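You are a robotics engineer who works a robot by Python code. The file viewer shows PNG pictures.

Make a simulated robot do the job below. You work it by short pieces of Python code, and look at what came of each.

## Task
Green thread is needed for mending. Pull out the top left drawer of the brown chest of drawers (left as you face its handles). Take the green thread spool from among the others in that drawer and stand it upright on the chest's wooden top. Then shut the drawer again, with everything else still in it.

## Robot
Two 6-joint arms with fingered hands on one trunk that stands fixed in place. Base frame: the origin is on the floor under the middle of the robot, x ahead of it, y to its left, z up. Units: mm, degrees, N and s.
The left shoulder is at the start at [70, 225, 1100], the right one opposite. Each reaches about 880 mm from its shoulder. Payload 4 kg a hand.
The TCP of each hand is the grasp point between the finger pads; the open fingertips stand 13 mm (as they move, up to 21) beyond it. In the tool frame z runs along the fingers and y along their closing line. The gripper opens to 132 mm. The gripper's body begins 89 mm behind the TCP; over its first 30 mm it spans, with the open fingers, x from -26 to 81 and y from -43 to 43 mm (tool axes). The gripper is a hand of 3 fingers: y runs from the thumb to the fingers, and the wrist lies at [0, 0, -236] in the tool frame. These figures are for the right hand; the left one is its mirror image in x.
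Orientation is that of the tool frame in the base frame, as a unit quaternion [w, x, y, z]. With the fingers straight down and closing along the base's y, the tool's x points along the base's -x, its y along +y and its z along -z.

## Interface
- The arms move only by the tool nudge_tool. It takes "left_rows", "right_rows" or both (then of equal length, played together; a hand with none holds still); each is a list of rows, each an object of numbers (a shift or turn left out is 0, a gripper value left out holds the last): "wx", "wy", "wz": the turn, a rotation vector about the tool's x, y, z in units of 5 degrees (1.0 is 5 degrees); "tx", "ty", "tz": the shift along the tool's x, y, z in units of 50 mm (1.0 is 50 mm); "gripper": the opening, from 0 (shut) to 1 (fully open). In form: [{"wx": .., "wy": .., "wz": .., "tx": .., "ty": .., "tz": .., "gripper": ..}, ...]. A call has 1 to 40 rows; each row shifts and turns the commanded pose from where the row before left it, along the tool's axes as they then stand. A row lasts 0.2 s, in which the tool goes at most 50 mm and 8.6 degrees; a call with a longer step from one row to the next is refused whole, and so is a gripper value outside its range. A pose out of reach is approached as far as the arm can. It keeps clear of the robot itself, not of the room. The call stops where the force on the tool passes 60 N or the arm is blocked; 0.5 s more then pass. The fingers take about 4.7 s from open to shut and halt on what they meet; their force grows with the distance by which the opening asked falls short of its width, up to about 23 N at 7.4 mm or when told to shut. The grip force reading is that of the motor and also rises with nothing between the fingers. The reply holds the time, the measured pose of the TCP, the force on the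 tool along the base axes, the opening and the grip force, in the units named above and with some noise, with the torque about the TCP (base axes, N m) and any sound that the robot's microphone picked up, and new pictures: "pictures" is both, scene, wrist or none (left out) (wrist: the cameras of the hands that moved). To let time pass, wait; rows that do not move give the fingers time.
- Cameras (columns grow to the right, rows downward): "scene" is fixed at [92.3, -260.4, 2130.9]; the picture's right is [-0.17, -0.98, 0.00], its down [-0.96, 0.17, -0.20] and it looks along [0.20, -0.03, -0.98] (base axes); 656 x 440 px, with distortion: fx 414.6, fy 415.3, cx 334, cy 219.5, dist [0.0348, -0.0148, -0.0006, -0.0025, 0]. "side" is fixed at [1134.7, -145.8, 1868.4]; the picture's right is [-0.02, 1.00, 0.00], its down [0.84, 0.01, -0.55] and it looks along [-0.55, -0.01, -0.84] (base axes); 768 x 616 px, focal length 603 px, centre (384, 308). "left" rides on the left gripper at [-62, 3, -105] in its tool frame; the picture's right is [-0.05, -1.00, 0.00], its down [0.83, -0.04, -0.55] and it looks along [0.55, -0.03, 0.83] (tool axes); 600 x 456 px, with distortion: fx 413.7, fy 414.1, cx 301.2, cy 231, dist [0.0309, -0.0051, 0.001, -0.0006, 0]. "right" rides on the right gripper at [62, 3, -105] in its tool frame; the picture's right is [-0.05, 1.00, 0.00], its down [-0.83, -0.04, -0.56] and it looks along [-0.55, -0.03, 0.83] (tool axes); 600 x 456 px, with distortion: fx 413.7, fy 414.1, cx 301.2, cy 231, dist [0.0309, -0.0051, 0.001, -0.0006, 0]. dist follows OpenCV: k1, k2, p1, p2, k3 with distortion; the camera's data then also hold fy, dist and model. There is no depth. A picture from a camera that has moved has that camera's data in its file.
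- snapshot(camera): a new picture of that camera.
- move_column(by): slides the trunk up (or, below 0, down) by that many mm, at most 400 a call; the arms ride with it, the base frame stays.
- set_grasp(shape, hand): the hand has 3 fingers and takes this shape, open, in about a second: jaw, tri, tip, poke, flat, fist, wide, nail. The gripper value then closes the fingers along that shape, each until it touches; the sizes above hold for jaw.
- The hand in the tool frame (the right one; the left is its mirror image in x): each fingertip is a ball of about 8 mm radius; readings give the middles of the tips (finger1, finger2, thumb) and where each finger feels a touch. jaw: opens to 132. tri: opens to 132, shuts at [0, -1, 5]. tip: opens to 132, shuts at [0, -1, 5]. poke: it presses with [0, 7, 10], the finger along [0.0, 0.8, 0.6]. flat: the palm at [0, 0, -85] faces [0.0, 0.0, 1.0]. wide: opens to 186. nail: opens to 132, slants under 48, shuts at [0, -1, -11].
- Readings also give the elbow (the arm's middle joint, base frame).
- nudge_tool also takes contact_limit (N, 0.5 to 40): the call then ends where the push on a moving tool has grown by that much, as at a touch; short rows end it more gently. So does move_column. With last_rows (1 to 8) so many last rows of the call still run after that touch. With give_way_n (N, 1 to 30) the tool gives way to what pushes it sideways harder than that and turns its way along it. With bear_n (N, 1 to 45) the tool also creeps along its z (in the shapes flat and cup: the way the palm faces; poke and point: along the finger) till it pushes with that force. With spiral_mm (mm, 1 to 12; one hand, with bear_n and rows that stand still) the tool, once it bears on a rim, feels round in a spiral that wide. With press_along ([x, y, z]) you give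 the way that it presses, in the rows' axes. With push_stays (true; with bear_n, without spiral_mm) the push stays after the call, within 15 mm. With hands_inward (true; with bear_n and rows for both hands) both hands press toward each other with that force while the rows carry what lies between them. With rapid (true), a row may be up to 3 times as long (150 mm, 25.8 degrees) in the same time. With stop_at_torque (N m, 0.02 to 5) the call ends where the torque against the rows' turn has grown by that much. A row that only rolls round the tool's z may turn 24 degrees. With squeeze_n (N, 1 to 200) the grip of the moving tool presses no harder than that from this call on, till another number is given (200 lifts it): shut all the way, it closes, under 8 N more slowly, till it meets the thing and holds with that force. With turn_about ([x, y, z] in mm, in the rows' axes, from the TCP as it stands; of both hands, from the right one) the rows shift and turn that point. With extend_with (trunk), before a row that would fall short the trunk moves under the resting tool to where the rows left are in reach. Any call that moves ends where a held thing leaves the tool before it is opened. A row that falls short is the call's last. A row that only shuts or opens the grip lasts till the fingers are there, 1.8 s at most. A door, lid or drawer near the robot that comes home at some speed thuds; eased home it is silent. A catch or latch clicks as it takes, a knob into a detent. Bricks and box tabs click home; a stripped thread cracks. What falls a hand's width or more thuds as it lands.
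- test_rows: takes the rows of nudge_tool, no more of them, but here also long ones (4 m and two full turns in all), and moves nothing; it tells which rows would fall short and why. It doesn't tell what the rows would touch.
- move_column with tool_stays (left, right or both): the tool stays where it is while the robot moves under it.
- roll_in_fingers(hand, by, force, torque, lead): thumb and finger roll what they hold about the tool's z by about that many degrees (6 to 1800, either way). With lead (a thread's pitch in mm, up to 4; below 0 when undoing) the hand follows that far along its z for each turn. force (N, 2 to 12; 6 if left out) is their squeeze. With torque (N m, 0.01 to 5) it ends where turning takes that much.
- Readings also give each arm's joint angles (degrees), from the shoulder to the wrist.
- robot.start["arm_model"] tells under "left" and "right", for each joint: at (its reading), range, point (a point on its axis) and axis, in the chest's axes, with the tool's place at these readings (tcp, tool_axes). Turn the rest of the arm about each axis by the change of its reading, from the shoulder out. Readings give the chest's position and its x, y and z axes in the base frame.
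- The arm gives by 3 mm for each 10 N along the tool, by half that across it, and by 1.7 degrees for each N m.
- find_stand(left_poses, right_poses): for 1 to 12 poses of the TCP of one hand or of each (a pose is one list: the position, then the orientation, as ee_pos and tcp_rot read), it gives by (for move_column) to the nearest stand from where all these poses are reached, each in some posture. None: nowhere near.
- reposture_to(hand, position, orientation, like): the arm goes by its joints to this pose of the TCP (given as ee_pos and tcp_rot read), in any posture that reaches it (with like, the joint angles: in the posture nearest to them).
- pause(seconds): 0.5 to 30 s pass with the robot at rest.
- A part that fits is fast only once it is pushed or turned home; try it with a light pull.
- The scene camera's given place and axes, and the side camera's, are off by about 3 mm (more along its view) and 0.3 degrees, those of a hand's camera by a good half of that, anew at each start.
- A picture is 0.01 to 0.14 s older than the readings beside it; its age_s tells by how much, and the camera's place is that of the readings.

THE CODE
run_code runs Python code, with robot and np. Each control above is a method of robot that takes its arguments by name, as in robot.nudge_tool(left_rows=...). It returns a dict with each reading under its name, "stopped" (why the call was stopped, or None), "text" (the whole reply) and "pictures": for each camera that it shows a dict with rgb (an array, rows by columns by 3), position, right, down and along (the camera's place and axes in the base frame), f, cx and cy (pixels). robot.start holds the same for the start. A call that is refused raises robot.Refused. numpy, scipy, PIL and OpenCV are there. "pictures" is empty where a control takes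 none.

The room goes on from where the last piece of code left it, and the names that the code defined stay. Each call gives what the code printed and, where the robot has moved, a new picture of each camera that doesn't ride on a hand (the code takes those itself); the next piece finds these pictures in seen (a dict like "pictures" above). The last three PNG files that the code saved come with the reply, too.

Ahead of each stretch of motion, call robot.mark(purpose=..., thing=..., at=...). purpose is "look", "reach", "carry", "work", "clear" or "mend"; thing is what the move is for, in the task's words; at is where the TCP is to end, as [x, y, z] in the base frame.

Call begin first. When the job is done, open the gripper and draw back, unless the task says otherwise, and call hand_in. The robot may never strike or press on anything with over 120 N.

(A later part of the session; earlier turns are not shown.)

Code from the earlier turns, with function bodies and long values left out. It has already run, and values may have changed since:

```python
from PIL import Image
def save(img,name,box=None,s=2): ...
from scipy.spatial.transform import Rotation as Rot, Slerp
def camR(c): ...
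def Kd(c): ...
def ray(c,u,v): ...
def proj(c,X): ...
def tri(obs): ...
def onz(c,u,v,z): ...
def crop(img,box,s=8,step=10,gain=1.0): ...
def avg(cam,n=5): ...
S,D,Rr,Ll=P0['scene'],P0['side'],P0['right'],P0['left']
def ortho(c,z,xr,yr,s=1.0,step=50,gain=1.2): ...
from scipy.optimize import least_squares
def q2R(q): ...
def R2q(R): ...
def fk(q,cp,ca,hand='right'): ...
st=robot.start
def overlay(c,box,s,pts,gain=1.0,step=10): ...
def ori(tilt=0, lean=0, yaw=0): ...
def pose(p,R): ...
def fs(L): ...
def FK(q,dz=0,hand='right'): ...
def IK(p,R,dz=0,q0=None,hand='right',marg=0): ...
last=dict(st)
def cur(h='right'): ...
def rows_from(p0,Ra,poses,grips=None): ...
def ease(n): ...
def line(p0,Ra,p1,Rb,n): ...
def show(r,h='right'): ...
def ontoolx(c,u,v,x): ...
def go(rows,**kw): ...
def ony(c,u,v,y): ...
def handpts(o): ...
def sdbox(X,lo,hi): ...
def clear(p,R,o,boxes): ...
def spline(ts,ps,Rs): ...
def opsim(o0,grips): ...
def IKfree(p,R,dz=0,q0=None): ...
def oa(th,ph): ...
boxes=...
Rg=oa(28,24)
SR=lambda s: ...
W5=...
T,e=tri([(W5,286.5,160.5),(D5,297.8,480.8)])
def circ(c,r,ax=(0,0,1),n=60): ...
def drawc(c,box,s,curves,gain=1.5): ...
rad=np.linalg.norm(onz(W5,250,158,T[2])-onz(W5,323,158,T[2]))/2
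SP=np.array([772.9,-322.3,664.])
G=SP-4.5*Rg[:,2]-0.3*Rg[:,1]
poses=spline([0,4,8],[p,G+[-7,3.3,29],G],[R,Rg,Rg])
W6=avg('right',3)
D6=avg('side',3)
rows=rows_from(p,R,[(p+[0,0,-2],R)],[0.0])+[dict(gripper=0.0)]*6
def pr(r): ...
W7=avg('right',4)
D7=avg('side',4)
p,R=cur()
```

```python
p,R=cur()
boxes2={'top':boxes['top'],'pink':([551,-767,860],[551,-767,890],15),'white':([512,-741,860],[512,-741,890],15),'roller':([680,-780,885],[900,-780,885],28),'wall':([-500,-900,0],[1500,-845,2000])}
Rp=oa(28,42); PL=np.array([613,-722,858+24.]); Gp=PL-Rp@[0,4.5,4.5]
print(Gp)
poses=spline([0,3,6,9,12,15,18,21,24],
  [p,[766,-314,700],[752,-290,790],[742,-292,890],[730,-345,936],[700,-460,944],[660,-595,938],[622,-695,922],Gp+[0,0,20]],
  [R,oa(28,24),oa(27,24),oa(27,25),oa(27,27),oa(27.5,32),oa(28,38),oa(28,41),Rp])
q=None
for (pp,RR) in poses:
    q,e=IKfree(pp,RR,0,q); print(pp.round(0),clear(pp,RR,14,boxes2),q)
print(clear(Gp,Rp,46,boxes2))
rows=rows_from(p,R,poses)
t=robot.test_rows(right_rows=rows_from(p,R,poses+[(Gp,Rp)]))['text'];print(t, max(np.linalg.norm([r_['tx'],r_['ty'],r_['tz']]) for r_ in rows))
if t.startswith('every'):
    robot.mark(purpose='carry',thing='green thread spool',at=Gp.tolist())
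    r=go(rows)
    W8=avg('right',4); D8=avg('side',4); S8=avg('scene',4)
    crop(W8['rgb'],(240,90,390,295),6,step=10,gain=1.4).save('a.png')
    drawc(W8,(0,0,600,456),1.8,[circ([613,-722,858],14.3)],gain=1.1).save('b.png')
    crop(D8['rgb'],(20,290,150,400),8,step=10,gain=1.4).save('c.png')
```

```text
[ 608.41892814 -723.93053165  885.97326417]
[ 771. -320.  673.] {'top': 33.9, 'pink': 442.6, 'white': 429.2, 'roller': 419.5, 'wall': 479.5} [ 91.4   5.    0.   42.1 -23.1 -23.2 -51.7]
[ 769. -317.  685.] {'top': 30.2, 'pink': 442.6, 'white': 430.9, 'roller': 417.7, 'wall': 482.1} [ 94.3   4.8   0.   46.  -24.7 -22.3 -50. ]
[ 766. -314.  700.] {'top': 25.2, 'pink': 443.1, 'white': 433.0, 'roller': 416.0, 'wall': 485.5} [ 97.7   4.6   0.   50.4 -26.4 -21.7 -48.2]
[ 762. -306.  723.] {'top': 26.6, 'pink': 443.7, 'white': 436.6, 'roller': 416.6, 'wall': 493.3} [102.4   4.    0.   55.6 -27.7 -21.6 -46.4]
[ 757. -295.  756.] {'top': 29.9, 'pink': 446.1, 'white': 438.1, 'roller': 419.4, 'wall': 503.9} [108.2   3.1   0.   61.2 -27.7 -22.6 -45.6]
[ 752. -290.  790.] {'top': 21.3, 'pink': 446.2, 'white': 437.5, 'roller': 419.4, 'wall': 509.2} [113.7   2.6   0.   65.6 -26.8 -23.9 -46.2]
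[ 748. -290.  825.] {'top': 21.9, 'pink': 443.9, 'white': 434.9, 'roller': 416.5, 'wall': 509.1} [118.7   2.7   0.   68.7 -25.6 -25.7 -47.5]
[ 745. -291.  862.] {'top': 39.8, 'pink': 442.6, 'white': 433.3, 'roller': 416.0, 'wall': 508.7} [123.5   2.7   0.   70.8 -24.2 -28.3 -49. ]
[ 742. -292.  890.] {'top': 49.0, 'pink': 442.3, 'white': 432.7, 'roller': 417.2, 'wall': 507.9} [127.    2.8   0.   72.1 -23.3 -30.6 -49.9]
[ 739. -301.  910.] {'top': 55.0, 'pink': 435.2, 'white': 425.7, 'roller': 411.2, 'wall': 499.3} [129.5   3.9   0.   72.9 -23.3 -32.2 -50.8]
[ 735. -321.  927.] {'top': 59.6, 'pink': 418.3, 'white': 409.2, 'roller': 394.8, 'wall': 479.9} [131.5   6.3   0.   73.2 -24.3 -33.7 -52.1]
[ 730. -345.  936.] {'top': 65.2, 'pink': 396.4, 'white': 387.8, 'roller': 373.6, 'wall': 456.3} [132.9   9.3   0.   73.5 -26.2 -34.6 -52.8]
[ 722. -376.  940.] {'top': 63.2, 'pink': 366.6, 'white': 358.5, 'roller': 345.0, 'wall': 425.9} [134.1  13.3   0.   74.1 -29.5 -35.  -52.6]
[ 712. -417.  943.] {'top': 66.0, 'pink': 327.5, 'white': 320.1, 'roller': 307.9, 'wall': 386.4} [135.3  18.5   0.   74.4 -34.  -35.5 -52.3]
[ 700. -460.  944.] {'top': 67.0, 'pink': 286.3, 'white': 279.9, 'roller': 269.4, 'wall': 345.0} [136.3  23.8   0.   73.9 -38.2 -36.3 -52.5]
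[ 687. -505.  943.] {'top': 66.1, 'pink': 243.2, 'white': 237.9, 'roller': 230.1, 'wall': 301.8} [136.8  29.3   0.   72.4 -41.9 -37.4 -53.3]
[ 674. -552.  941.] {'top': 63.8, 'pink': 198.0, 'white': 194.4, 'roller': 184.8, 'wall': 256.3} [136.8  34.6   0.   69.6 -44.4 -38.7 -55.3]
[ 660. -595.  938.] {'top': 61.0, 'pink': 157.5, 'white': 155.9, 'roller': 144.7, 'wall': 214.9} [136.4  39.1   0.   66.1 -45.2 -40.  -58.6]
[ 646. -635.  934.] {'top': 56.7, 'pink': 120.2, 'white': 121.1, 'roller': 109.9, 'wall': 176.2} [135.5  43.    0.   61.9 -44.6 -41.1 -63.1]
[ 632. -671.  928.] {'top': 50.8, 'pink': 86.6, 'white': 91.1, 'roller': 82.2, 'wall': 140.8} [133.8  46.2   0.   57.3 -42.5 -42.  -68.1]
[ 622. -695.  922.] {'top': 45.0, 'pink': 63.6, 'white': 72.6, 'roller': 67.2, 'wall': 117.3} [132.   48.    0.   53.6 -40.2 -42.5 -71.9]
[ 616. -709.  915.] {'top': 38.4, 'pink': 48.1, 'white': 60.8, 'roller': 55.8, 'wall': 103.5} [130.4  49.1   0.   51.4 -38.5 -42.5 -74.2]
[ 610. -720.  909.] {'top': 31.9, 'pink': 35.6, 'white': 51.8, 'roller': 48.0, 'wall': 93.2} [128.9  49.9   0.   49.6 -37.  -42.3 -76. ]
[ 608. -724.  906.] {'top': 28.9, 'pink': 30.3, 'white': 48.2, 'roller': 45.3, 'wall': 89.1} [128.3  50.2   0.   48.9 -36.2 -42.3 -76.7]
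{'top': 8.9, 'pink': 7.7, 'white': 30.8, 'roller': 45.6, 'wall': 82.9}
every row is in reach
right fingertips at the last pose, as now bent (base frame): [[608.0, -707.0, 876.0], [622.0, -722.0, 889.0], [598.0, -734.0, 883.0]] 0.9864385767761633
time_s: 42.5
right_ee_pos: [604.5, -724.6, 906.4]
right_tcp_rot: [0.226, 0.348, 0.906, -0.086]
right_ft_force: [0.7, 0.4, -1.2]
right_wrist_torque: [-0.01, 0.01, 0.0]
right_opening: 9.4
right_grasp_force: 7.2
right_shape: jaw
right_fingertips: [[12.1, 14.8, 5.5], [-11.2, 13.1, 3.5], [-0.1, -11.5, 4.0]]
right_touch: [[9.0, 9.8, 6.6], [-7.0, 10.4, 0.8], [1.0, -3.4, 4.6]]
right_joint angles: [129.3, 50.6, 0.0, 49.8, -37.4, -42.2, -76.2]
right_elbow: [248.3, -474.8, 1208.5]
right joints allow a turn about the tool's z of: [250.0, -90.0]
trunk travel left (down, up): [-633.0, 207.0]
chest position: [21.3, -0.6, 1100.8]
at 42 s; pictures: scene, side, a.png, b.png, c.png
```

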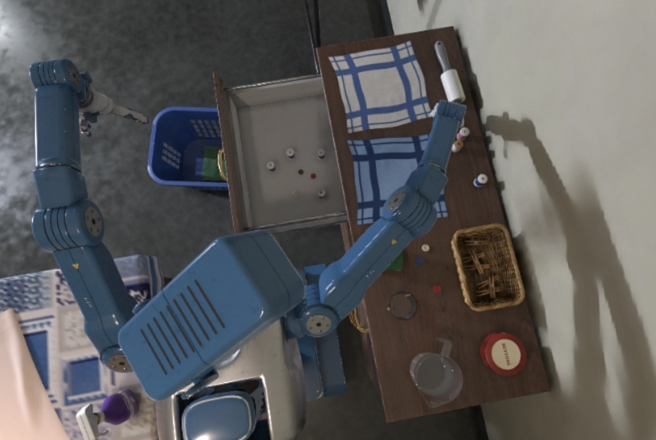

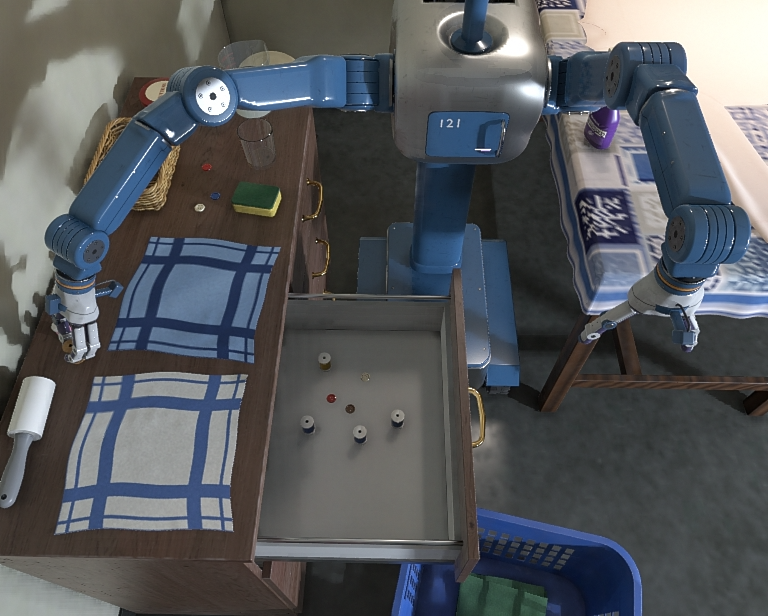

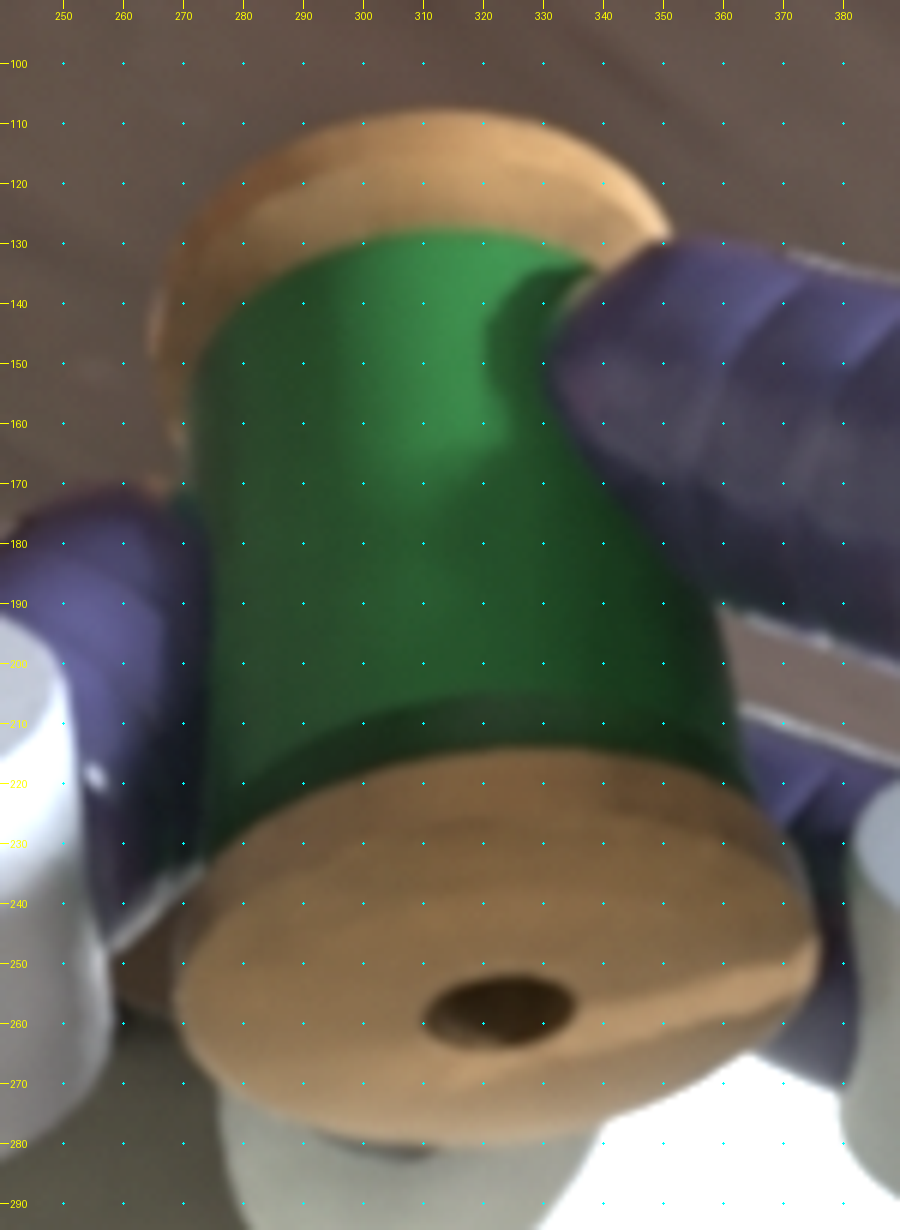

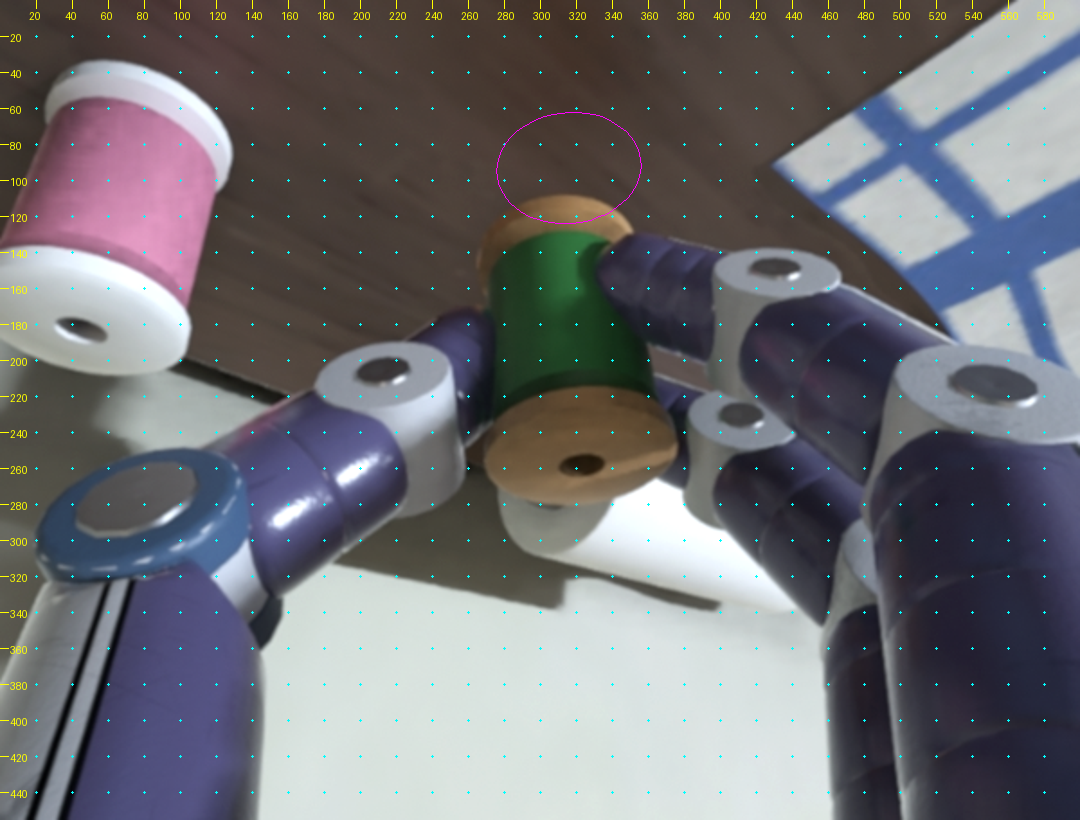

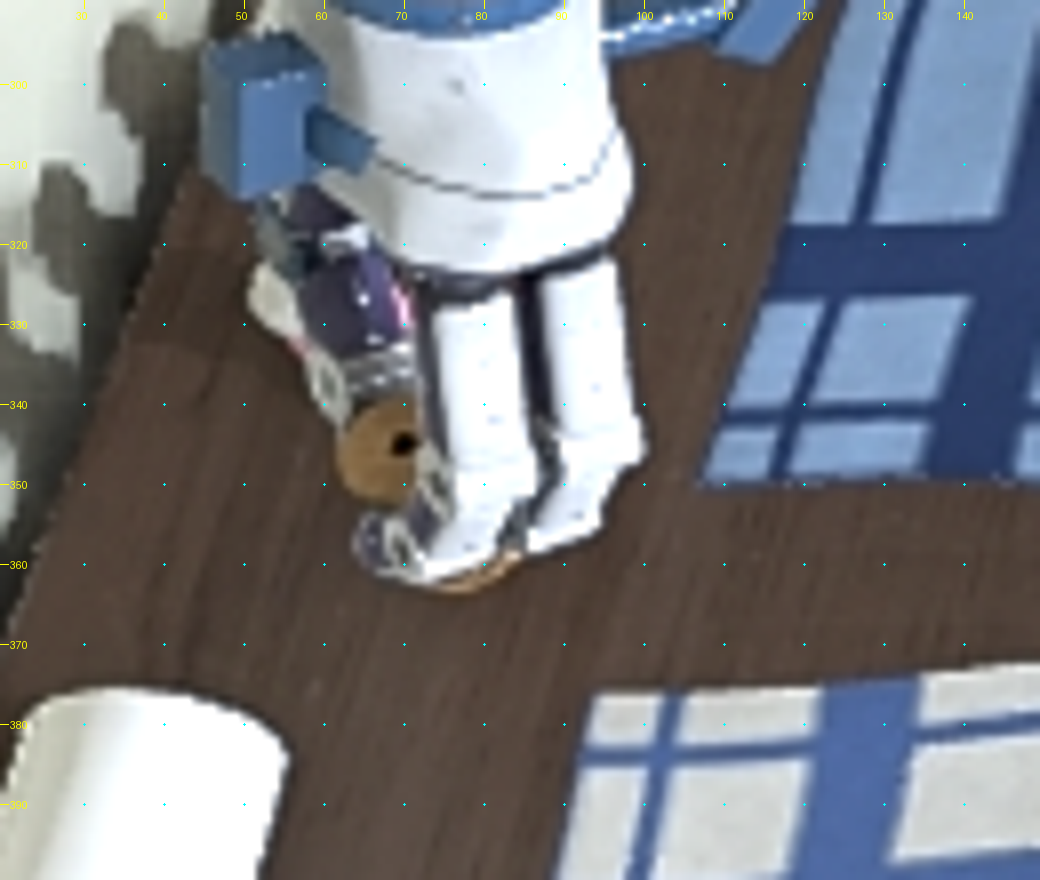

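```python
def cv_(L,s): return np.array(L,float)/s+[239.5,89.5]
E6=dict(A=cv_([(280,62),(150,97),(410,105),(100,155)],4.5),B=cv_([(285,153),(170,175),(400,185)],4.5),C=cv_([(295,568),(150,595),(430,592)],4.5),D=cv_([(290,828),(55,718),(521,712),(130,795),(440,797),(295,618)],4.5),H=cv_([(289,746)],4.5))
E8=dict(A=cv_([(440,107),(300,135),(580,135),(210,205),(660,210)],6),B=cv_([(450,229),(300,268),(570,253),(225,330)],6),C=cv_([(535,746),(350,775),(690,768),(250,830)],6),D=cv_([(450,1144),(174,1000),(820,945),(250,1105),(650,1108),(770,1035)],6),H=cv_([(500,1012)],6))
def res(c,E,b,ax,sh):
    Rr_,rt,H,fl,hh=sh; ax=ax/np.linalg.norm(ax); out=[]
    for k,(h,r_) in dict(A=(0,Rr_),B=(fl,rt),C=(H-fl,Rr_),D=(H,Rr_)).items():
        uv=proj(c,circ(b+ax*h,r_,ax,240))
        for e in E[k]:
            i=np.argmin(np.linalg.norm((uv[:-1]+uv[1:])/2-e,axis=1)); d=uv[i+1]-uv[i]; w=e-uv[i]
            out.append((d[0]*w[1]-d[1]*w[0])/np.linalg.norm(d))
    return np.r_[out,proj(c,b+ax*(H+hh))[0]-E['H'][0]]
s=least_squares(lambda x:res(W6,E6,x[:3],np.array([0,0,1.]),[14.4,*x[3:]]),[773,-322,640.5,12.7,43.4,4,.3],diff_step=None)
print(s.x.round(2),s.fun.round(1)); sh=[14.4,*s.x[3:]]
s6=least_squares(lambda x:res(W6,E6,x[:3],np.r_[x[3:],1],sh),[773,-322,640.5,0,0]); print('check upright',np.degrees(s6.x[3:]))
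s8=least_squares(lambda x:res(W8,E8,x[:3],np.r_[x[3:],1],sh),[610,-722,878,0,0]); print(s8.x[:3],np.degrees(s8.x[3:]),s8.fun.round(1))
bb=s8.x[:3];ax=np.r_[s8.x[3:],1];ax/=np.linalg.norm(ax)
print('top by fit',bb+ax*sh[2],'by two views',tri([(W8,*E8['H'][0]),(D8,69.8,344.7)]))
print('cloth corner',tri([(W8,428.5,91),(D8,93.7,376)]),onz(W8,428.5,91,859),'pink top',tri([(W8,44,183),(D,58.7,324.3)]))
drawc(W8,(240,90,390,295),5,[circ(bb+ax*h,r_,ax) for h,r_ in [(0,sh[0]),(sh[3],sh[1]),(sh[2]-sh[3],sh[0]),(sh[2],sh[0])]],gain=1.2).save('a.png')
```

```text
[ 770.69 -321.17  644.08   10.63   41.59    3.31    0.88] [ 1.4  0.6 -0.6 -1.7 -1.4  0.6  0.6  0.4 -0.2 -0.6  1.1  0.6 -0.2 -0.9  0.3  0.7  0.2 -0. ]
check upright [-0.39602959 -0.32454291]
[ 608.55904951 -722.09775436  882.6129847 ] [-1.60002022  5.53688844] [ 0.9  0.8  1.1 -0.8 -0.  -1.8 -1.5  0.3  1.2  0.   0.3  0.1 -0.5  0.2  0.1 -0.   0.2  0.  -0.8 -0.1  0.1]
top by fit [ 607.40358593 -718.09925929  923.98945353] by two views (array([ 608.1, -718.9,  924.6]), [0.4, 0.4])
cloth corner (array([ 638.1, -692.6,  861. ]), [0.8, 0.8]) [ 639.5 -692.4  859. ] pink top (array([ 550.7, -768.3,  901.6]), [0.9, 0.9])
at 42 s; pictures: a.png
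```

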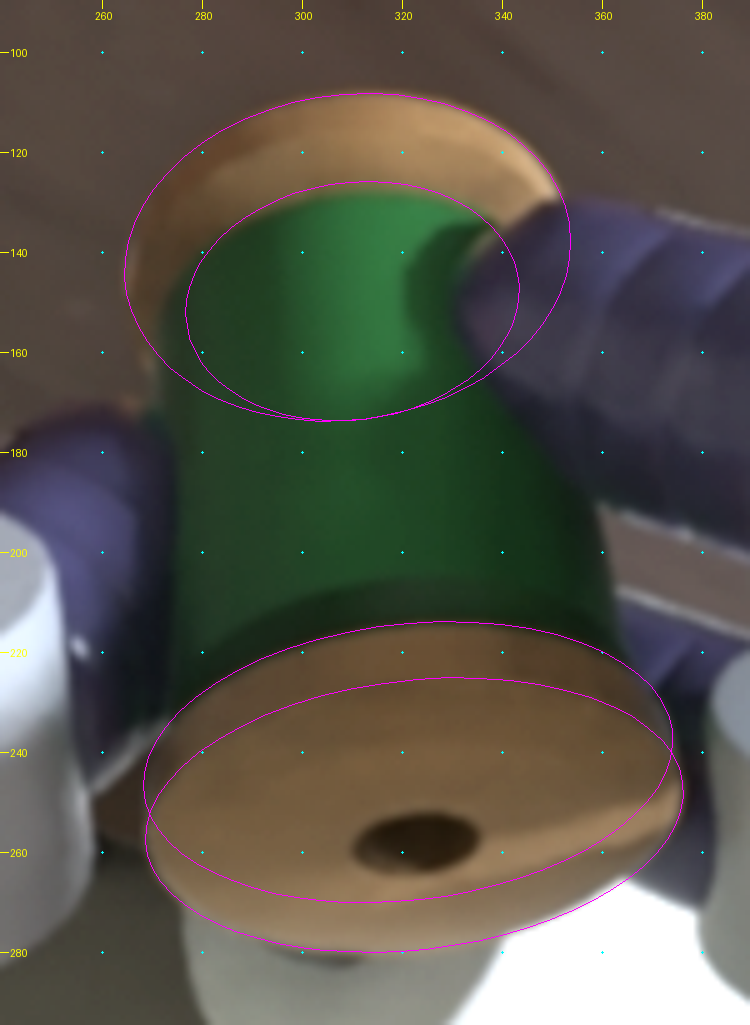

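```python
p,R=cur()
ax2=np.r_[s8.x[3:]-s6.x[3:]/2,1];ax2/=np.linalg.norm(ax2)
v=np.cross(ax2,[0,0,1]); Rc=Rot.from_rotvec(v/np.linalg.norm(v)*np.arcsin(np.linalg.norm(v))).as_matrix()
Rl=Rc@R; bt=R.T@(bb-p)
Gp=np.array([620,-727,860.])-Rl@bt
print(Gp,IKfree(Gp,Rl),clear(Gp,Rl,14,boxes2),clear(Gp,Rl,44,boxes2))
poses=line(p,R,Gp+[0,0,6],Rl,5)+[(Gp+[0,0,z],Rl) for z in np.arange(4.75,-5.1,-1.25)]
rows=rows_from(p,R,poses)
t=robot.test_rows(right_rows=rows)['text'];print(t)
if t.startswith('every'):
    robot.mark(purpose='carry',thing='green thread spool',at=Gp.tolist())
    r=go(rows,contact_limit=2)
    W9=avg('right',4); D9=avg('side',3)
    drawc(W9,(0,0,600,456),1.8,[circ([620,-727,860],14.3)],gain=1.1).save('b.png')
    crop(W9['rgb'],(240,90,390,295),6,step=10,gain=1.4).save('a.png')
```

```text
[ 616.51816387 -731.84862126  883.51439776] (array([109.7,  47. ,   0. ,  25.8,  -9.9, -54.4, -91.2]), 0.0) {'top': 8.1, 'pink': 12.9, 'white': 41.8, 'roller': 30.9, 'wall': 77.2} {'top': 9.0, 'pink': 6.7, 'white': 38.6, 'roller': 34.3, 'wall': 71.3}
every row is in reach
right fingertips at the last pose, as now bent (base frame): [[619.0, -714.0, 871.0], [633.0, -731.0, 882.0], [609.0, -741.0, 876.0]]
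time_s: 46.0
right_ee_pos: [614.2, -729.3, 884.7]
right_tcp_rot: [0.201, 0.354, 0.912, -0.05]
right_ft_force: [-0.3, -0.8, 1.2]
right_wrist_torque: [0.03, 0.0, 0.0]
right_opening: 9.2
right_grasp_force: 6.9
right_shape: jaw
right_fingertips: [[12.1, 14.8, 5.5], [-11.5, 13.0, 4.5], [-0.1, -11.5, 4.0]]
right_touch: [[8.6, 10.4, 5.7], [-6.5, 9.5, 1.5], [0.8, -3.9, 3.8]]
right_joint angles: [114.0, 47.5, 0.0, 31.7, -14.5, -51.2, -89.4]
right_elbow: [280.8, -464.0, 1164.6]
right joints allow a turn about the tool's z of: [260.0, -80.0]
trunk travel left (down, up): [-633.0, 207.0]
chest position: [21.3, -0.4, 1100.8]
stopped in row 13 (right hand): the force on the tool changed by as much as was asked; the commanded pose now lies on the row's line, as far along as the tool got
at 46 s; pictures: scene, side, b.png, a.png
```

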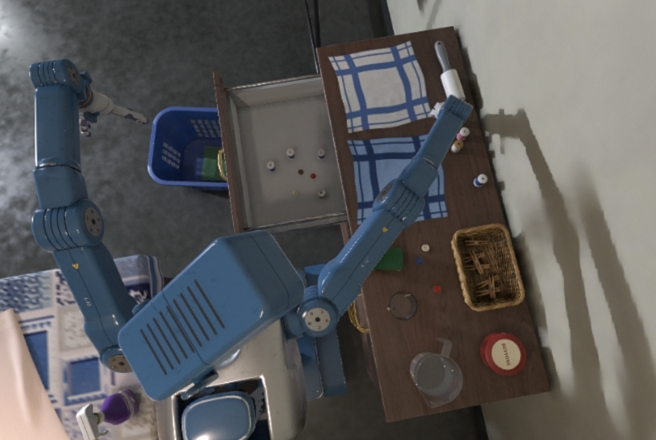

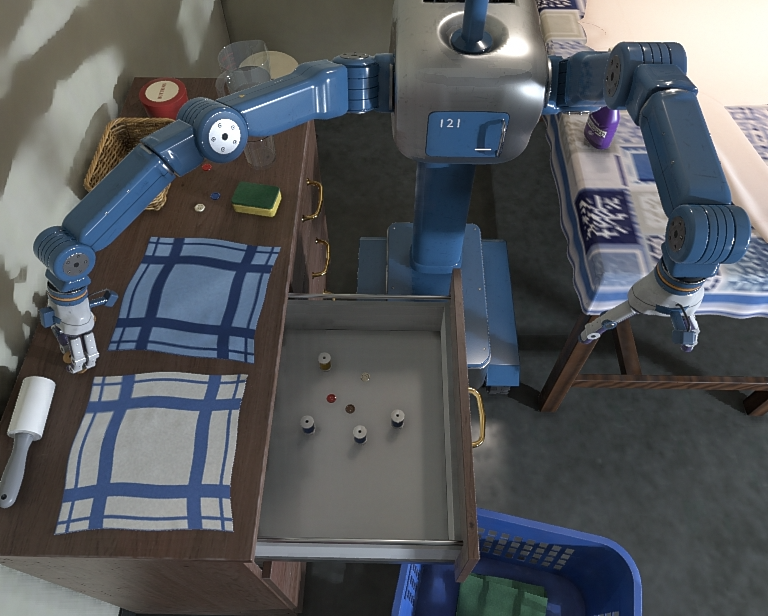

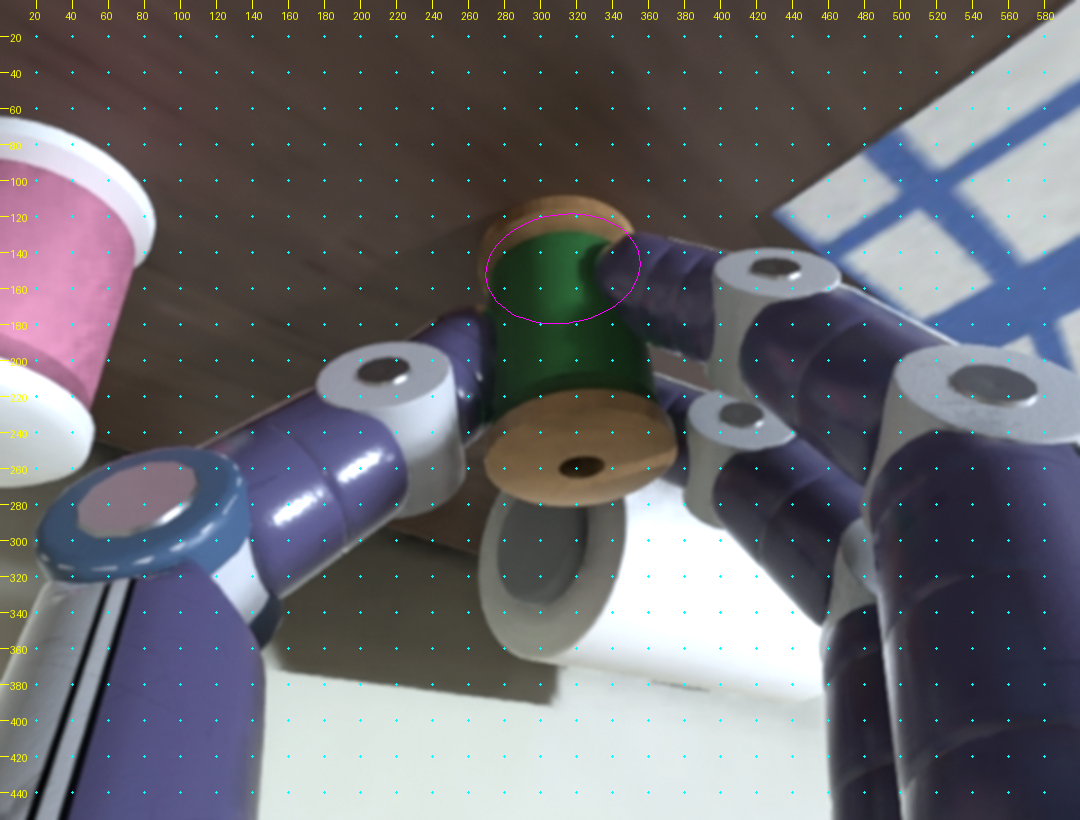

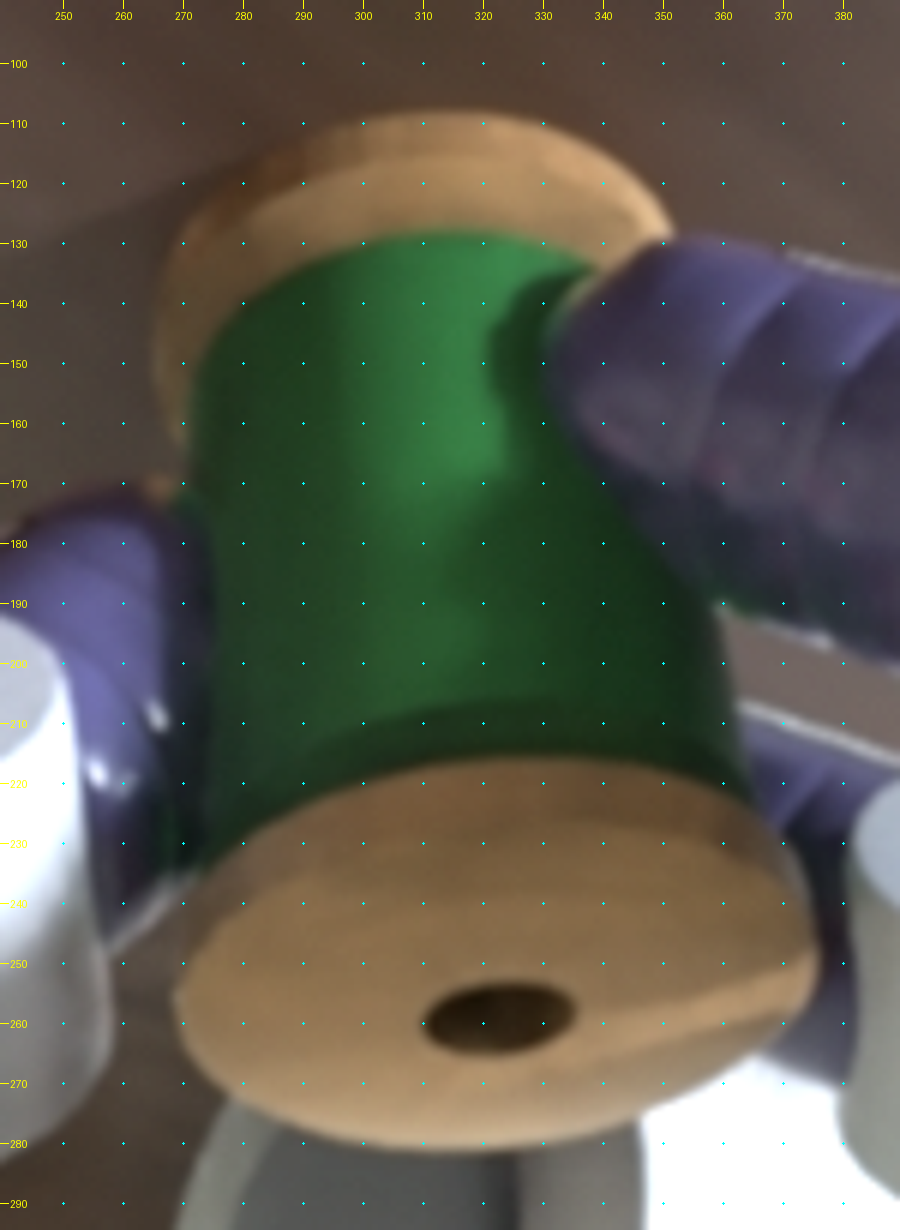

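```python
R8=R.copy(); p,R=cur()
print('tilt now',np.degrees((R@R8.T@ax2)[:2]),'base',p+R@bt); SPB=p+R@bt
robot.mark(purpose='clear',thing='green thread spool',at=(p+[-15,25,60]).tolist())
yy=R[:,1].copy(); yy[2]=0
poses=[(p+yy*s_,R) for s_ in [0,0,0,.8,2,3]]
r=go(rows_from(p,R,poses,[44/132]*6))
W10=avg('right',3)
drawc(W10,(0,0,600,456),1.8,[circ(SPB,14.4),circ(SPB+[0,0,sh[2]],14.4)],gain=1.1).save('b.png')
# finger shape when wide open, from the start picture
p_,R_=np.array(st['right_ee_pos']),q2R(st['right_tcp_rot'])
def otx(c,u,v,x,p_,R_):
    o,d=ray(c,u,v); o=R_.T@(o-p_); d=R_.T@d
    return (o+d*(x-o[0])/d[0]).round(1)
print('open: f distal',otx(D,383.7,329.3,-21.5,p_,R_),'f mid',otx(D,375,317.7,-22.5,p_,R_),'t distal',otx(D,286,321.3,-10,p_,R_),'t kn',otx(D,293.5,309.5,-11,p_,R_))
p,R=cur()
print('44: f distal',otx(W10,486,149,21.5,p,R),'t distal',otx(W10,142,211,10,p,R))
```

```text
tilt now [-0.15774486  0.72550138] base [ 617.72089213 -724.73106565  861.13546371]
time_s: 48.4
right_ee_pos: [616.4, -726.3, 884.4]
right_tcp_rot: [0.201, 0.354, 0.912, -0.05]
right_ft_force: [0.2, 0.2, -0.2]
right_wrist_torque: [-0.01, -0.01, 0.02]
right_opening: 43.4
right_grasp_force: 0.0
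right_shape: jaw
right_fingertips: [[12.2, 29.9, 4.6], [-11.3, 29.4, 5.4], [0.1, -30.8, 4.0]]
right_joint angles: [113.7, 47.3, 0.0, 31.4, -14.3, -51.2, -89.3]
right_elbow: [283.7, -462.4, 1161.0]
right joints allow a turn about the tool's z of: [260.0, -80.0]
trunk travel left (down, up): [-633.0, 207.0]
chest position: [21.4, -0.6, 1100.8]
open: f distal [-21.5  70.8 -17.2] f mid [-22.5  58.8 -49.9] t distal [-10.  -70.  -16.3] t kn [-11.  -54.9 -49.9]
44: f distal [ 21.5  46.  -10.6] t distal [ 10.  -40.7 -13. ]
at 48 s; pictures: scene, side, b.png
```

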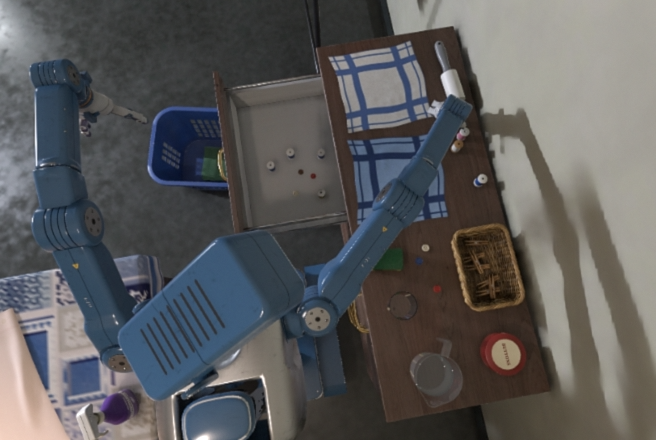

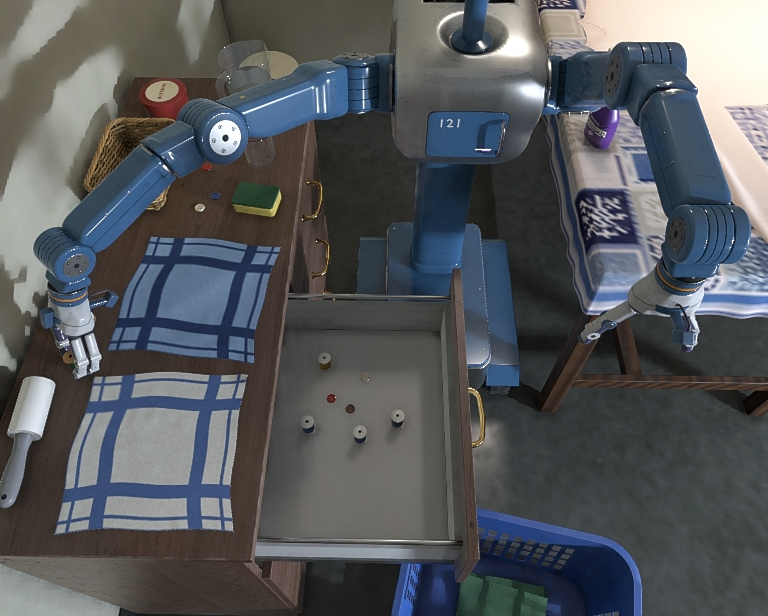

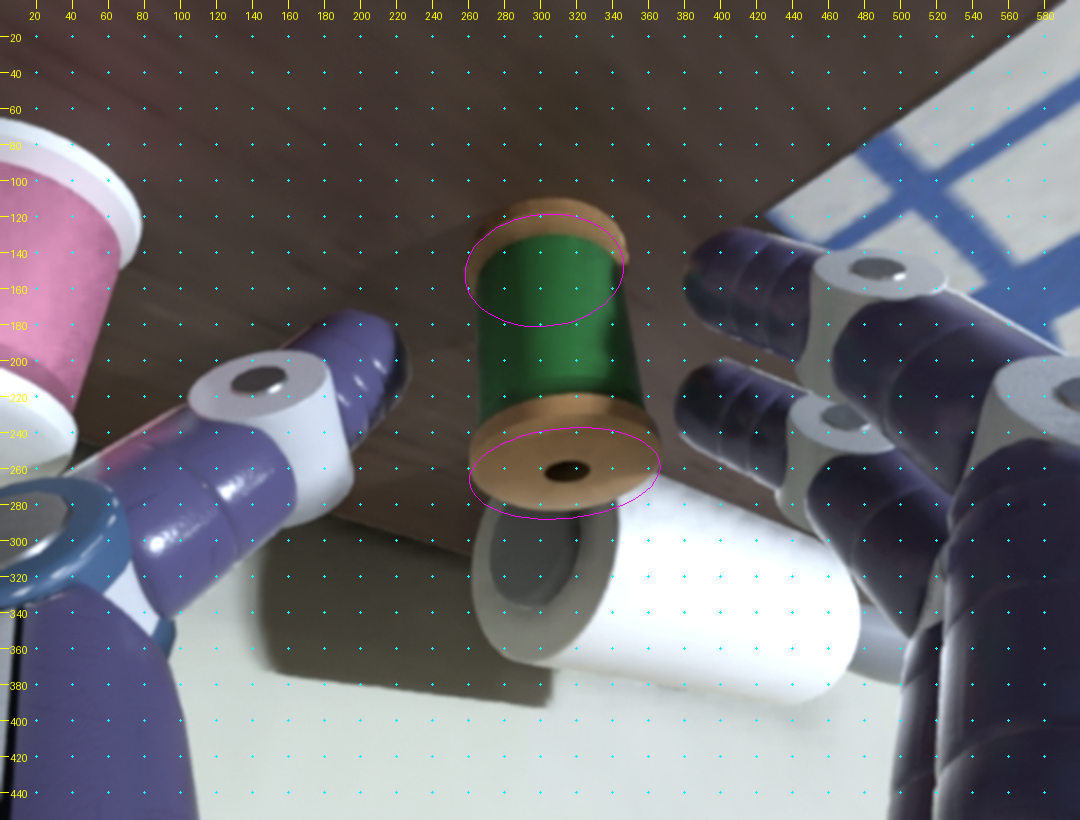

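```python
def handpts(o):
    S_=[]
    def chain(P_):
        for (a,ra),(b,rb) in zip(P_[:-1],P_[1:]):
            for s in np.linspace(0,1,6): S_.append((*(np.array(a)*(1-s)+np.array(b)*s),ra*(1-s)+rb*s))
    I=lambda v: np.interp(o,[0,28,44,88,132],v)
    chain([((0,-(o/2+8.7),4),8),((0,-I([18,32,40.7,58,70]),-14),9.5),((0,-I([42,51,56,62,56]),-47),12),((0,-30,-92),12)])
    for x in (-12,12): chain([((x,o/2+8,5),8),((x,I([26,40,46,63,71]),I([-9,-11,-11,-14,-17])),9),((x,I([42,52,57,64,59]),-46),10.5),((x,32,-92),11)])
    for z in (-110,-125):
        for y in (-20,0,20): S_.append((0,y,z,28))
    for z in (-160,-190): S_.append((0,0,z,36))
    S_.append((0,0,-236,48))
    for x in (-40,40,65): S_.append((x,3,-110,19))
    return np.array(S_)
O=88; ft=np.array([0,O/2+8,5.])
def at_f(f,a,lean=0):
    RR=ori(a,lean); return np.array(f,float)-RR@ft,RR
p,R=cur()
A0,RA=at_f([660,24,812],0)
sl=Slerp([0,1],Rot.from_matrix([R,RA])); SR=lambda s: sl(s).as_matrix()
up=np.array([-np.cos(np.radians(42)),np.sin(np.radians(42)),0])*.45+[0,0,.89]
poses=spline([0,3,5,8,11,14,17,20,23,26,29],
  [p,p+22*up,p+58*up+[0,6,0],[598,-610,958],[615,-480,958],[632,-345,945],[647,-210,920],[656,-90,890],[660,-36,864],[660,-27,834],A0],
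  [R,R,SR(.0),SR(.08),SR(.26),SR(.5),SR(.72),SR(.9),SR(.99),RA,RA])
grips=[44/132]*8+[O/132]*21
bx=dict(boxes2); bx['g']=([618,-725,862],[618,-725,890],15); bx['panel']=boxes['panel']; del bx['wall']
q=None
for (pp,RR),o in zip(poses,opsim(44,grips)):
    q,e=IKfree(pp,RR,0,q); print(pp.round(0),round(o),clear(pp,RR,o,bx),q)
rows=rows_from(p,R,poses,grips)
print(robot.test_rows(right_rows=rows)['text'],max(np.linalg.norm([r_['tx'],r_['ty'],r_['tz']]) for r_ in rows))
def pushpose(fy):
    s=np.clip((13-fy)/255,0,1); a=55*(s*.6+.4*s*s*(3-2*s))
    return at_f([660,fy,812-9*s],a)
pp_=[]
for fy in np.linspace(13,-362,16):
    pp,RR=pushpose(fy); q,e=IKfree(pp,RR,0,q); pp_.append((pp,RR))
    print(round(fy),clear(pp,RR,O,{'top':boxes['top'],'panel':([352,fy-27,597],[940,fy-8,830])}),q)
print(robot.test_rows(right_rows=rows_from(p,R,poses[::2]+pp_))['text'])
```

```text
[ 615. -725.  887.] 44 {'top': 12.5, 'pink': 8.4, 'white': 37.6, 'roller': 40.9, 'g': 7.0, 'panel': 637.2} [115.9  47.7   0.   34.1 -16.5 -50.3 -88.3]
[ 613. -723.  895.] 44 {'top': 19.8, 'pink': 12.0, 'white': 39.5, 'roller': 44.9, 'g': 6.5, 'panel': 636.4} [119.1  48.3   0.   37.  -19.7 -49.8 -86.8]
[ 609. -720.  904.] 44 {'top': 29.1, 'pink': 16.9, 'white': 42.0, 'roller': 51.2, 'g': 9.2, 'panel': 635.2} [122.8  48.9   0.   40.4 -23.6 -49.4 -84.8]
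[ 602. -714.  920.] 44 {'top': 44.9, 'pink': 26.3, 'white': 46.3, 'roller': 64.4, 'g': 19.7, 'panel': 633.0} [129.1  50.1   0.   45.8 -30.2 -49.3 -81.2]
[ 597. -703.  936.] 44 {'top': 61.2, 'pink': 40.4, 'white': 54.0, 'roller': 81.8, 'g': 34.2, 'panel': 627.0} [135.3  51.    0.   51.3 -36.9 -49.6 -76.8]
[ 597. -681.  946.] 44 {'top': 71.4, 'pink': 61.8, 'white': 67.1, 'roller': 102.3, 'g': 44.8, 'panel': 610.2} [140.2  50.9   0.   57.4 -42.6 -49.6 -71.7]
[ 597. -647.  955.] 44 {'top': 79.6, 'pink': 92.9, 'white': 89.5, 'roller': 125.6, 'g': 66.0, 'panel': 583.0} [145.3  50.1   0.   65.1 -48.2 -49.8 -65.7]
[ 598. -610.  958.] 44 {'top': 83.0, 'pink': 126.3, 'white': 116.6, 'roller': 152.9, 'g': 93.4, 'panel': 550.2} [148.8  48.6   0.   72.1 -51.7 -49.7 -60.4]
[ 601. -570.  958.] 44 {'top': 82.9, 'pink': 161.9, 'white': 148.6, 'roller': 182.8, 'g': 125.1, 'panel': 512.0} [150.   45.6   0.   77.5 -51.9 -49.  -57.1]
[ 608. -525.  958.] 50 {'top': 82.9, 'pink': 200.9, 'white': 186.2, 'roller': 216.7, 'g': 161.7, 'panel': 469.0} [149.6  40.5   0.   81.3 -48.5 -47.9 -56. ]
[ 615. -480.  958.] 55 {'top': 82.9, 'pink': 241.3, 'white': 225.5, 'roller': 253.1, 'g': 200.6, 'panel': 426.1} [148.6  34.7   0.   83.9 -43.2 -46.8 -56.6]
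[ 621. -435.  956.] 61 {'top': 80.8, 'pink': 280.7, 'white': 264.2, 'roller': 289.7, 'g': 238.5, 'panel': 382.7} [147.3  28.5   0.   85.5 -36.8 -46.  -58.7]
[ 626. -390.  951.] 66 {'top': 76.3, 'pink': 320.3, 'white': 303.2, 'roller': 326.1, 'g': 276.6, 'panel': 336.6} [145.4  22.    0.   86.1 -29.2 -45.4 -62.3]
[ 632. -345.  945.] 72 {'top': 74.7, 'pink': 360.3, 'white': 343.0, 'roller': 363.6, 'g': 315.7, 'panel': 290.7} [143.4  15.4   0.   85.7 -21.3 -45.5 -66.2]
[ 637. -299.  938.] 78 {'top': 68.8, 'pink': 401.3, 'white': 383.9, 'roller': 402.3, 'g': 355.7, 'panel': 244.9} [141.3   8.8   0.   84.4 -13.5 -46.2 -69.9]
[ 643. -254.  929.] 83 {'top': 78.4, 'pink': 442.7, 'white': 425.3, 'roller': 441.6, 'g': 396.2, 'panel': 199.4} [138.9   2.4   0.   82.2  -6.3 -47.7 -73.2]
[ 647. -210.  920.] 88 {'top': 103.5, 'pink': 483.2, 'white': 465.7, 'roller': 480.3, 'g': 435.9, 'panel': 156.7} [136.4  -3.4   0.   79.2  -0.3 -49.7 -75.6]
[ 651. -166.  910.] 88 {'top': 139.3, 'pink': 525.5, 'white': 507.8, 'roller': 521.0, 'g': 477.5, 'panel': 114.9} [133.6  -8.7   0.   75.2   4.6 -52.4 -77.1]
[ 654. -123.  900.] 88 {'top': 175.9, 'pink': 566.7, 'white': 548.8, 'roller': 560.9, 'g': 518.2, 'panel': 76.6} [130.5 -13.4   0.   70.2   8.2 -55.4 -77.5]
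[656. -90. 890.] 88 {'top': 204.7, 'pink': 598.4, 'white': 580.4, 'roller': 591.6, 'g': 549.5, 'panel': 50.9} [127.4 -16.5   0.   65.3  10.  -58.1 -77.4]
[658. -66. 881.] 88 {'top': 226.3, 'pink': 621.7, 'white': 603.7, 'roller': 614.2, 'g': 572.6, 'panel': 37.6} [124.5 -18.5   0.   60.9  10.7 -60.3 -77. ]
[659. -47. 873.] 88 {'top': 243.5, 'pink': 640.6, 'white': 622.6, 'roller': 632.7, 'g': 591.4, 'panel': 29.5} [121.7 -20.    0.   56.6  10.9 -62.3 -76.5]
[660. -36. 864.] 88 {'top': 252.2, 'pink': 651.1, 'white': 633.1, 'roller': 642.9, 'g': 601.8, 'panel': 22.9} [119.7 -20.8   0.   54.2  10.8 -63.  -76.1]
[660. -31. 854.] 88 {'top': 254.9, 'pink': 655.4, 'white': 637.4, 'roller': 647.1, 'g': 606.1, 'panel': 16.3} [118.2 -21.1   0.   53.2  10.6 -62.6 -75.7]
[660. -28. 843.] 88 {'top': 256.6, 'pink': 658.5, 'white': 640.4, 'roller': 650.1, 'g': 609.2, 'panel': 12.4} [116.7 -21.3   0.   52.4  10.2 -62.  -75.4]
[660. -27. 834.] 88 {'top': 256.9, 'pink': 659.7, 'white': 641.6, 'roller': 651.3, 'g': 610.4, 'panel': 12.0} [115.6 -21.4   0.   52.    9.9 -61.4 -75.2]
[660. -27. 826.] 88 {'top': 256.1, 'pink': 659.4, 'white': 641.3, 'roller': 651.1, 'g': 610.1, 'panel': 11.7} [114.7 -21.3   0.   51.8   9.6 -60.7 -75.1]
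[660. -28. 820.] 88 {'top': 255.4, 'pink': 659.0, 'white': 640.9, 'roller': 650.8, 'g': 609.6, 'panel': 11.3} [114.  -21.3   0.   51.7   9.3 -60.2 -75. ]
[660. -28. 817.] 88 {'top': 255.0, 'pink': 658.7, 'white': 640.6, 'roller': 650.6, 'g': 609.4, 'panel': 11.0} [113.7 -21.2   0.   51.6   9.2 -59.9 -74.9]
every row is in reach
right fingertips at the last pose, as now bent (base frame): [[651.0, 1.0, 803.0], [675.0, 0.0, 804.0], [662.0, -60.0, 805.0]] 0.9342317821414285
13 {'top': 244.0, 'panel': 0.0} [114.4 -20.2   0.   53.3   9.2 -59.  -76.1]
-12 {'top': 223.0, 'panel': 0.0} [115.2 -19.5   0.   54.7   4.9 -59.4 -74.7]
-37 {'top': 203.8, 'panel': 0.0} [115.6 -19.1   0.   55.3  -0.6 -60.6 -72.4]
-62 {'top': 183.6, 'panel': -0.0} [115.6 -19.    0.   55.4  -6.7 -62.3 -69.6]
-87 {'top': 164.1, 'panel': -0.0} [115.1 -19.1   0.   55.1 -13.1 -64.5 -66.5]
-112 {'top': 144.0, 'panel': 0.0} [114.2 -19.3   0.   54.6 -19.7 -67.  -63.4]
-137 {'top': 125.2, 'panel': 0.0} [113.  -19.3   0.   53.9 -26.3 -69.7 -60.5]
-162 {'top': 107.7, 'panel': 0.0} [111.5 -19.2   0.   53.4 -32.6 -72.3 -58. ]
-187 {'top': 91.3, 'panel': 0.0} [109.9 -18.7   0.   53.  -38.5 -74.6 -55.7]
-212 {'top': 75.1, 'panel': 0.0} [108.4 -17.9   0.   53.  -43.9 -76.3 -53.9]
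-237 {'top': 58.8, 'panel': 0.0} [107.3 -16.6   0.   53.5 -48.6 -77.4 -52.3]
-262 {'top': 38.9, 'panel': 0.0} [108.1 -14.4   0.   55.8 -50.9 -75.6 -51.9]
-287 {'top': 24.2, 'panel': 0.0} [109.  -11.8   0.   58.1 -53.  -73.5 -51.7]
-312 {'top': 22.3, 'panel': 0.0} [109.6  -9.1   0.   59.8 -55.3 -71.7 -51.7]
-337 {'top': 22.3, 'panel': 0.0} [110.1  -6.3   0.   61.1 -57.6 -70.  -51.8]
-362 {'top': 20.1, 'panel': 0.0} [110.3  -3.5   0.   61.8 -60.  -68.6 -52.2]
every row is in reach
right fingertips at the last pose, as now bent (base frame): [[649.0, -376.0, 817.0], [673.0, -376.0, 817.0], [660.0, -410.0, 868.0]]
at 48 s; pictures: scene, side
```

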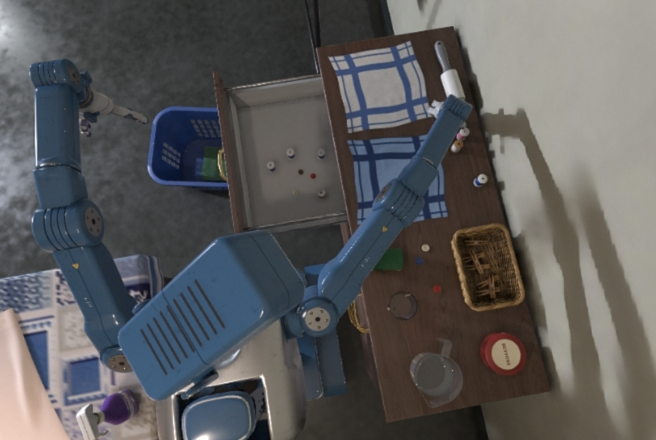

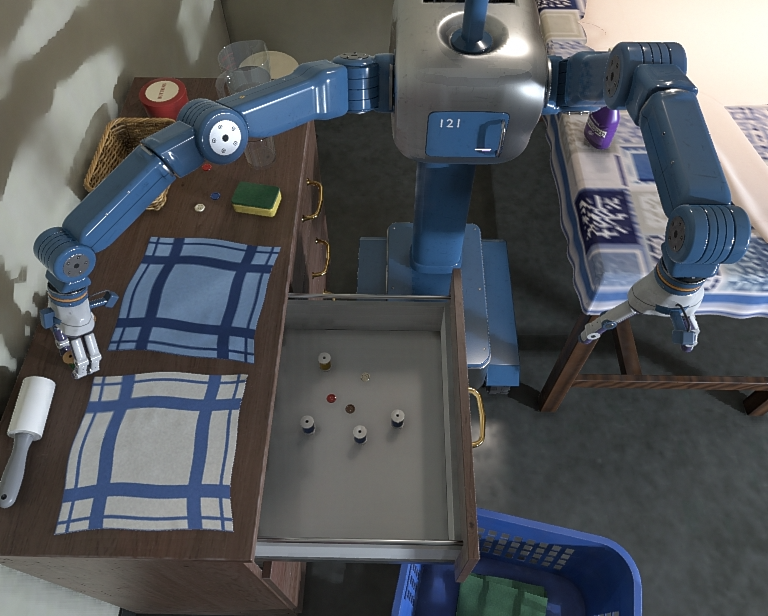

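```python
robot.mark(purpose='reach',thing='front of the top left drawer',at=A0.tolist())
r=go(rows,squeeze_n=200)
D11=avg('side',4); W11=avg('right',2); S11=avg('scene',4)
p,R=cur(); print(np.array(last['right_fingertips'])@R.T+p)
crop(D11['rgb'],(20,290,150,400),7,step=10,gain=1.4).save('a.png')
overlay(D11,(260,280,520,570),3.5,[(np.array([[x,y,829] for x in (560,750,938) for y in (-14,5)]),'red')],step=20,gain=1.4).save('b.png')
overlay(W11,(0,0,600,456),1.6,[(np.array([[x,y,829] for x in (660,700,750) for y in (-14,5)]),'red')],step=50,gain=1.2).save('c.png')
```

```text
time_s: 54.5
right_ee_pos: [661.8, -29.2, 808.8]
right_tcp_rot: [0.003, 0.003, 1.0, -0.009]
right_ft_force: [0.3, 0.6, 0.5]
right_wrist_torque: [-0.02, 0.0, 0.01]
right_opening: 85.0
right_grasp_force: 0.0
right_shape: jaw
right_fingertips: [[11.9, 51.2, 4.6], [-12.1, 52.4, 4.8], [0.2, -52.9, 3.3]]
right_joint angles: [112.0, -21.2, 0.0, 49.8, 7.4, -59.9, -73.5]
right_elbow: [364.4, -109.0, 1185.3]
right joints allow a turn about the tool's z of: [240.0, -100.0]
trunk travel left (down, up): [-633.0, 207.0]
chest position: [21.3, -0.5, 1100.8]
[[650.23771137  21.97866071 803.20820519]
 [674.24530062  23.03215162 803.13194654]
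 [661.29940216 -82.14874337 806.4505369 ]]
at 55 s; pictures: scene, side, a.png, b.png, c.png
```

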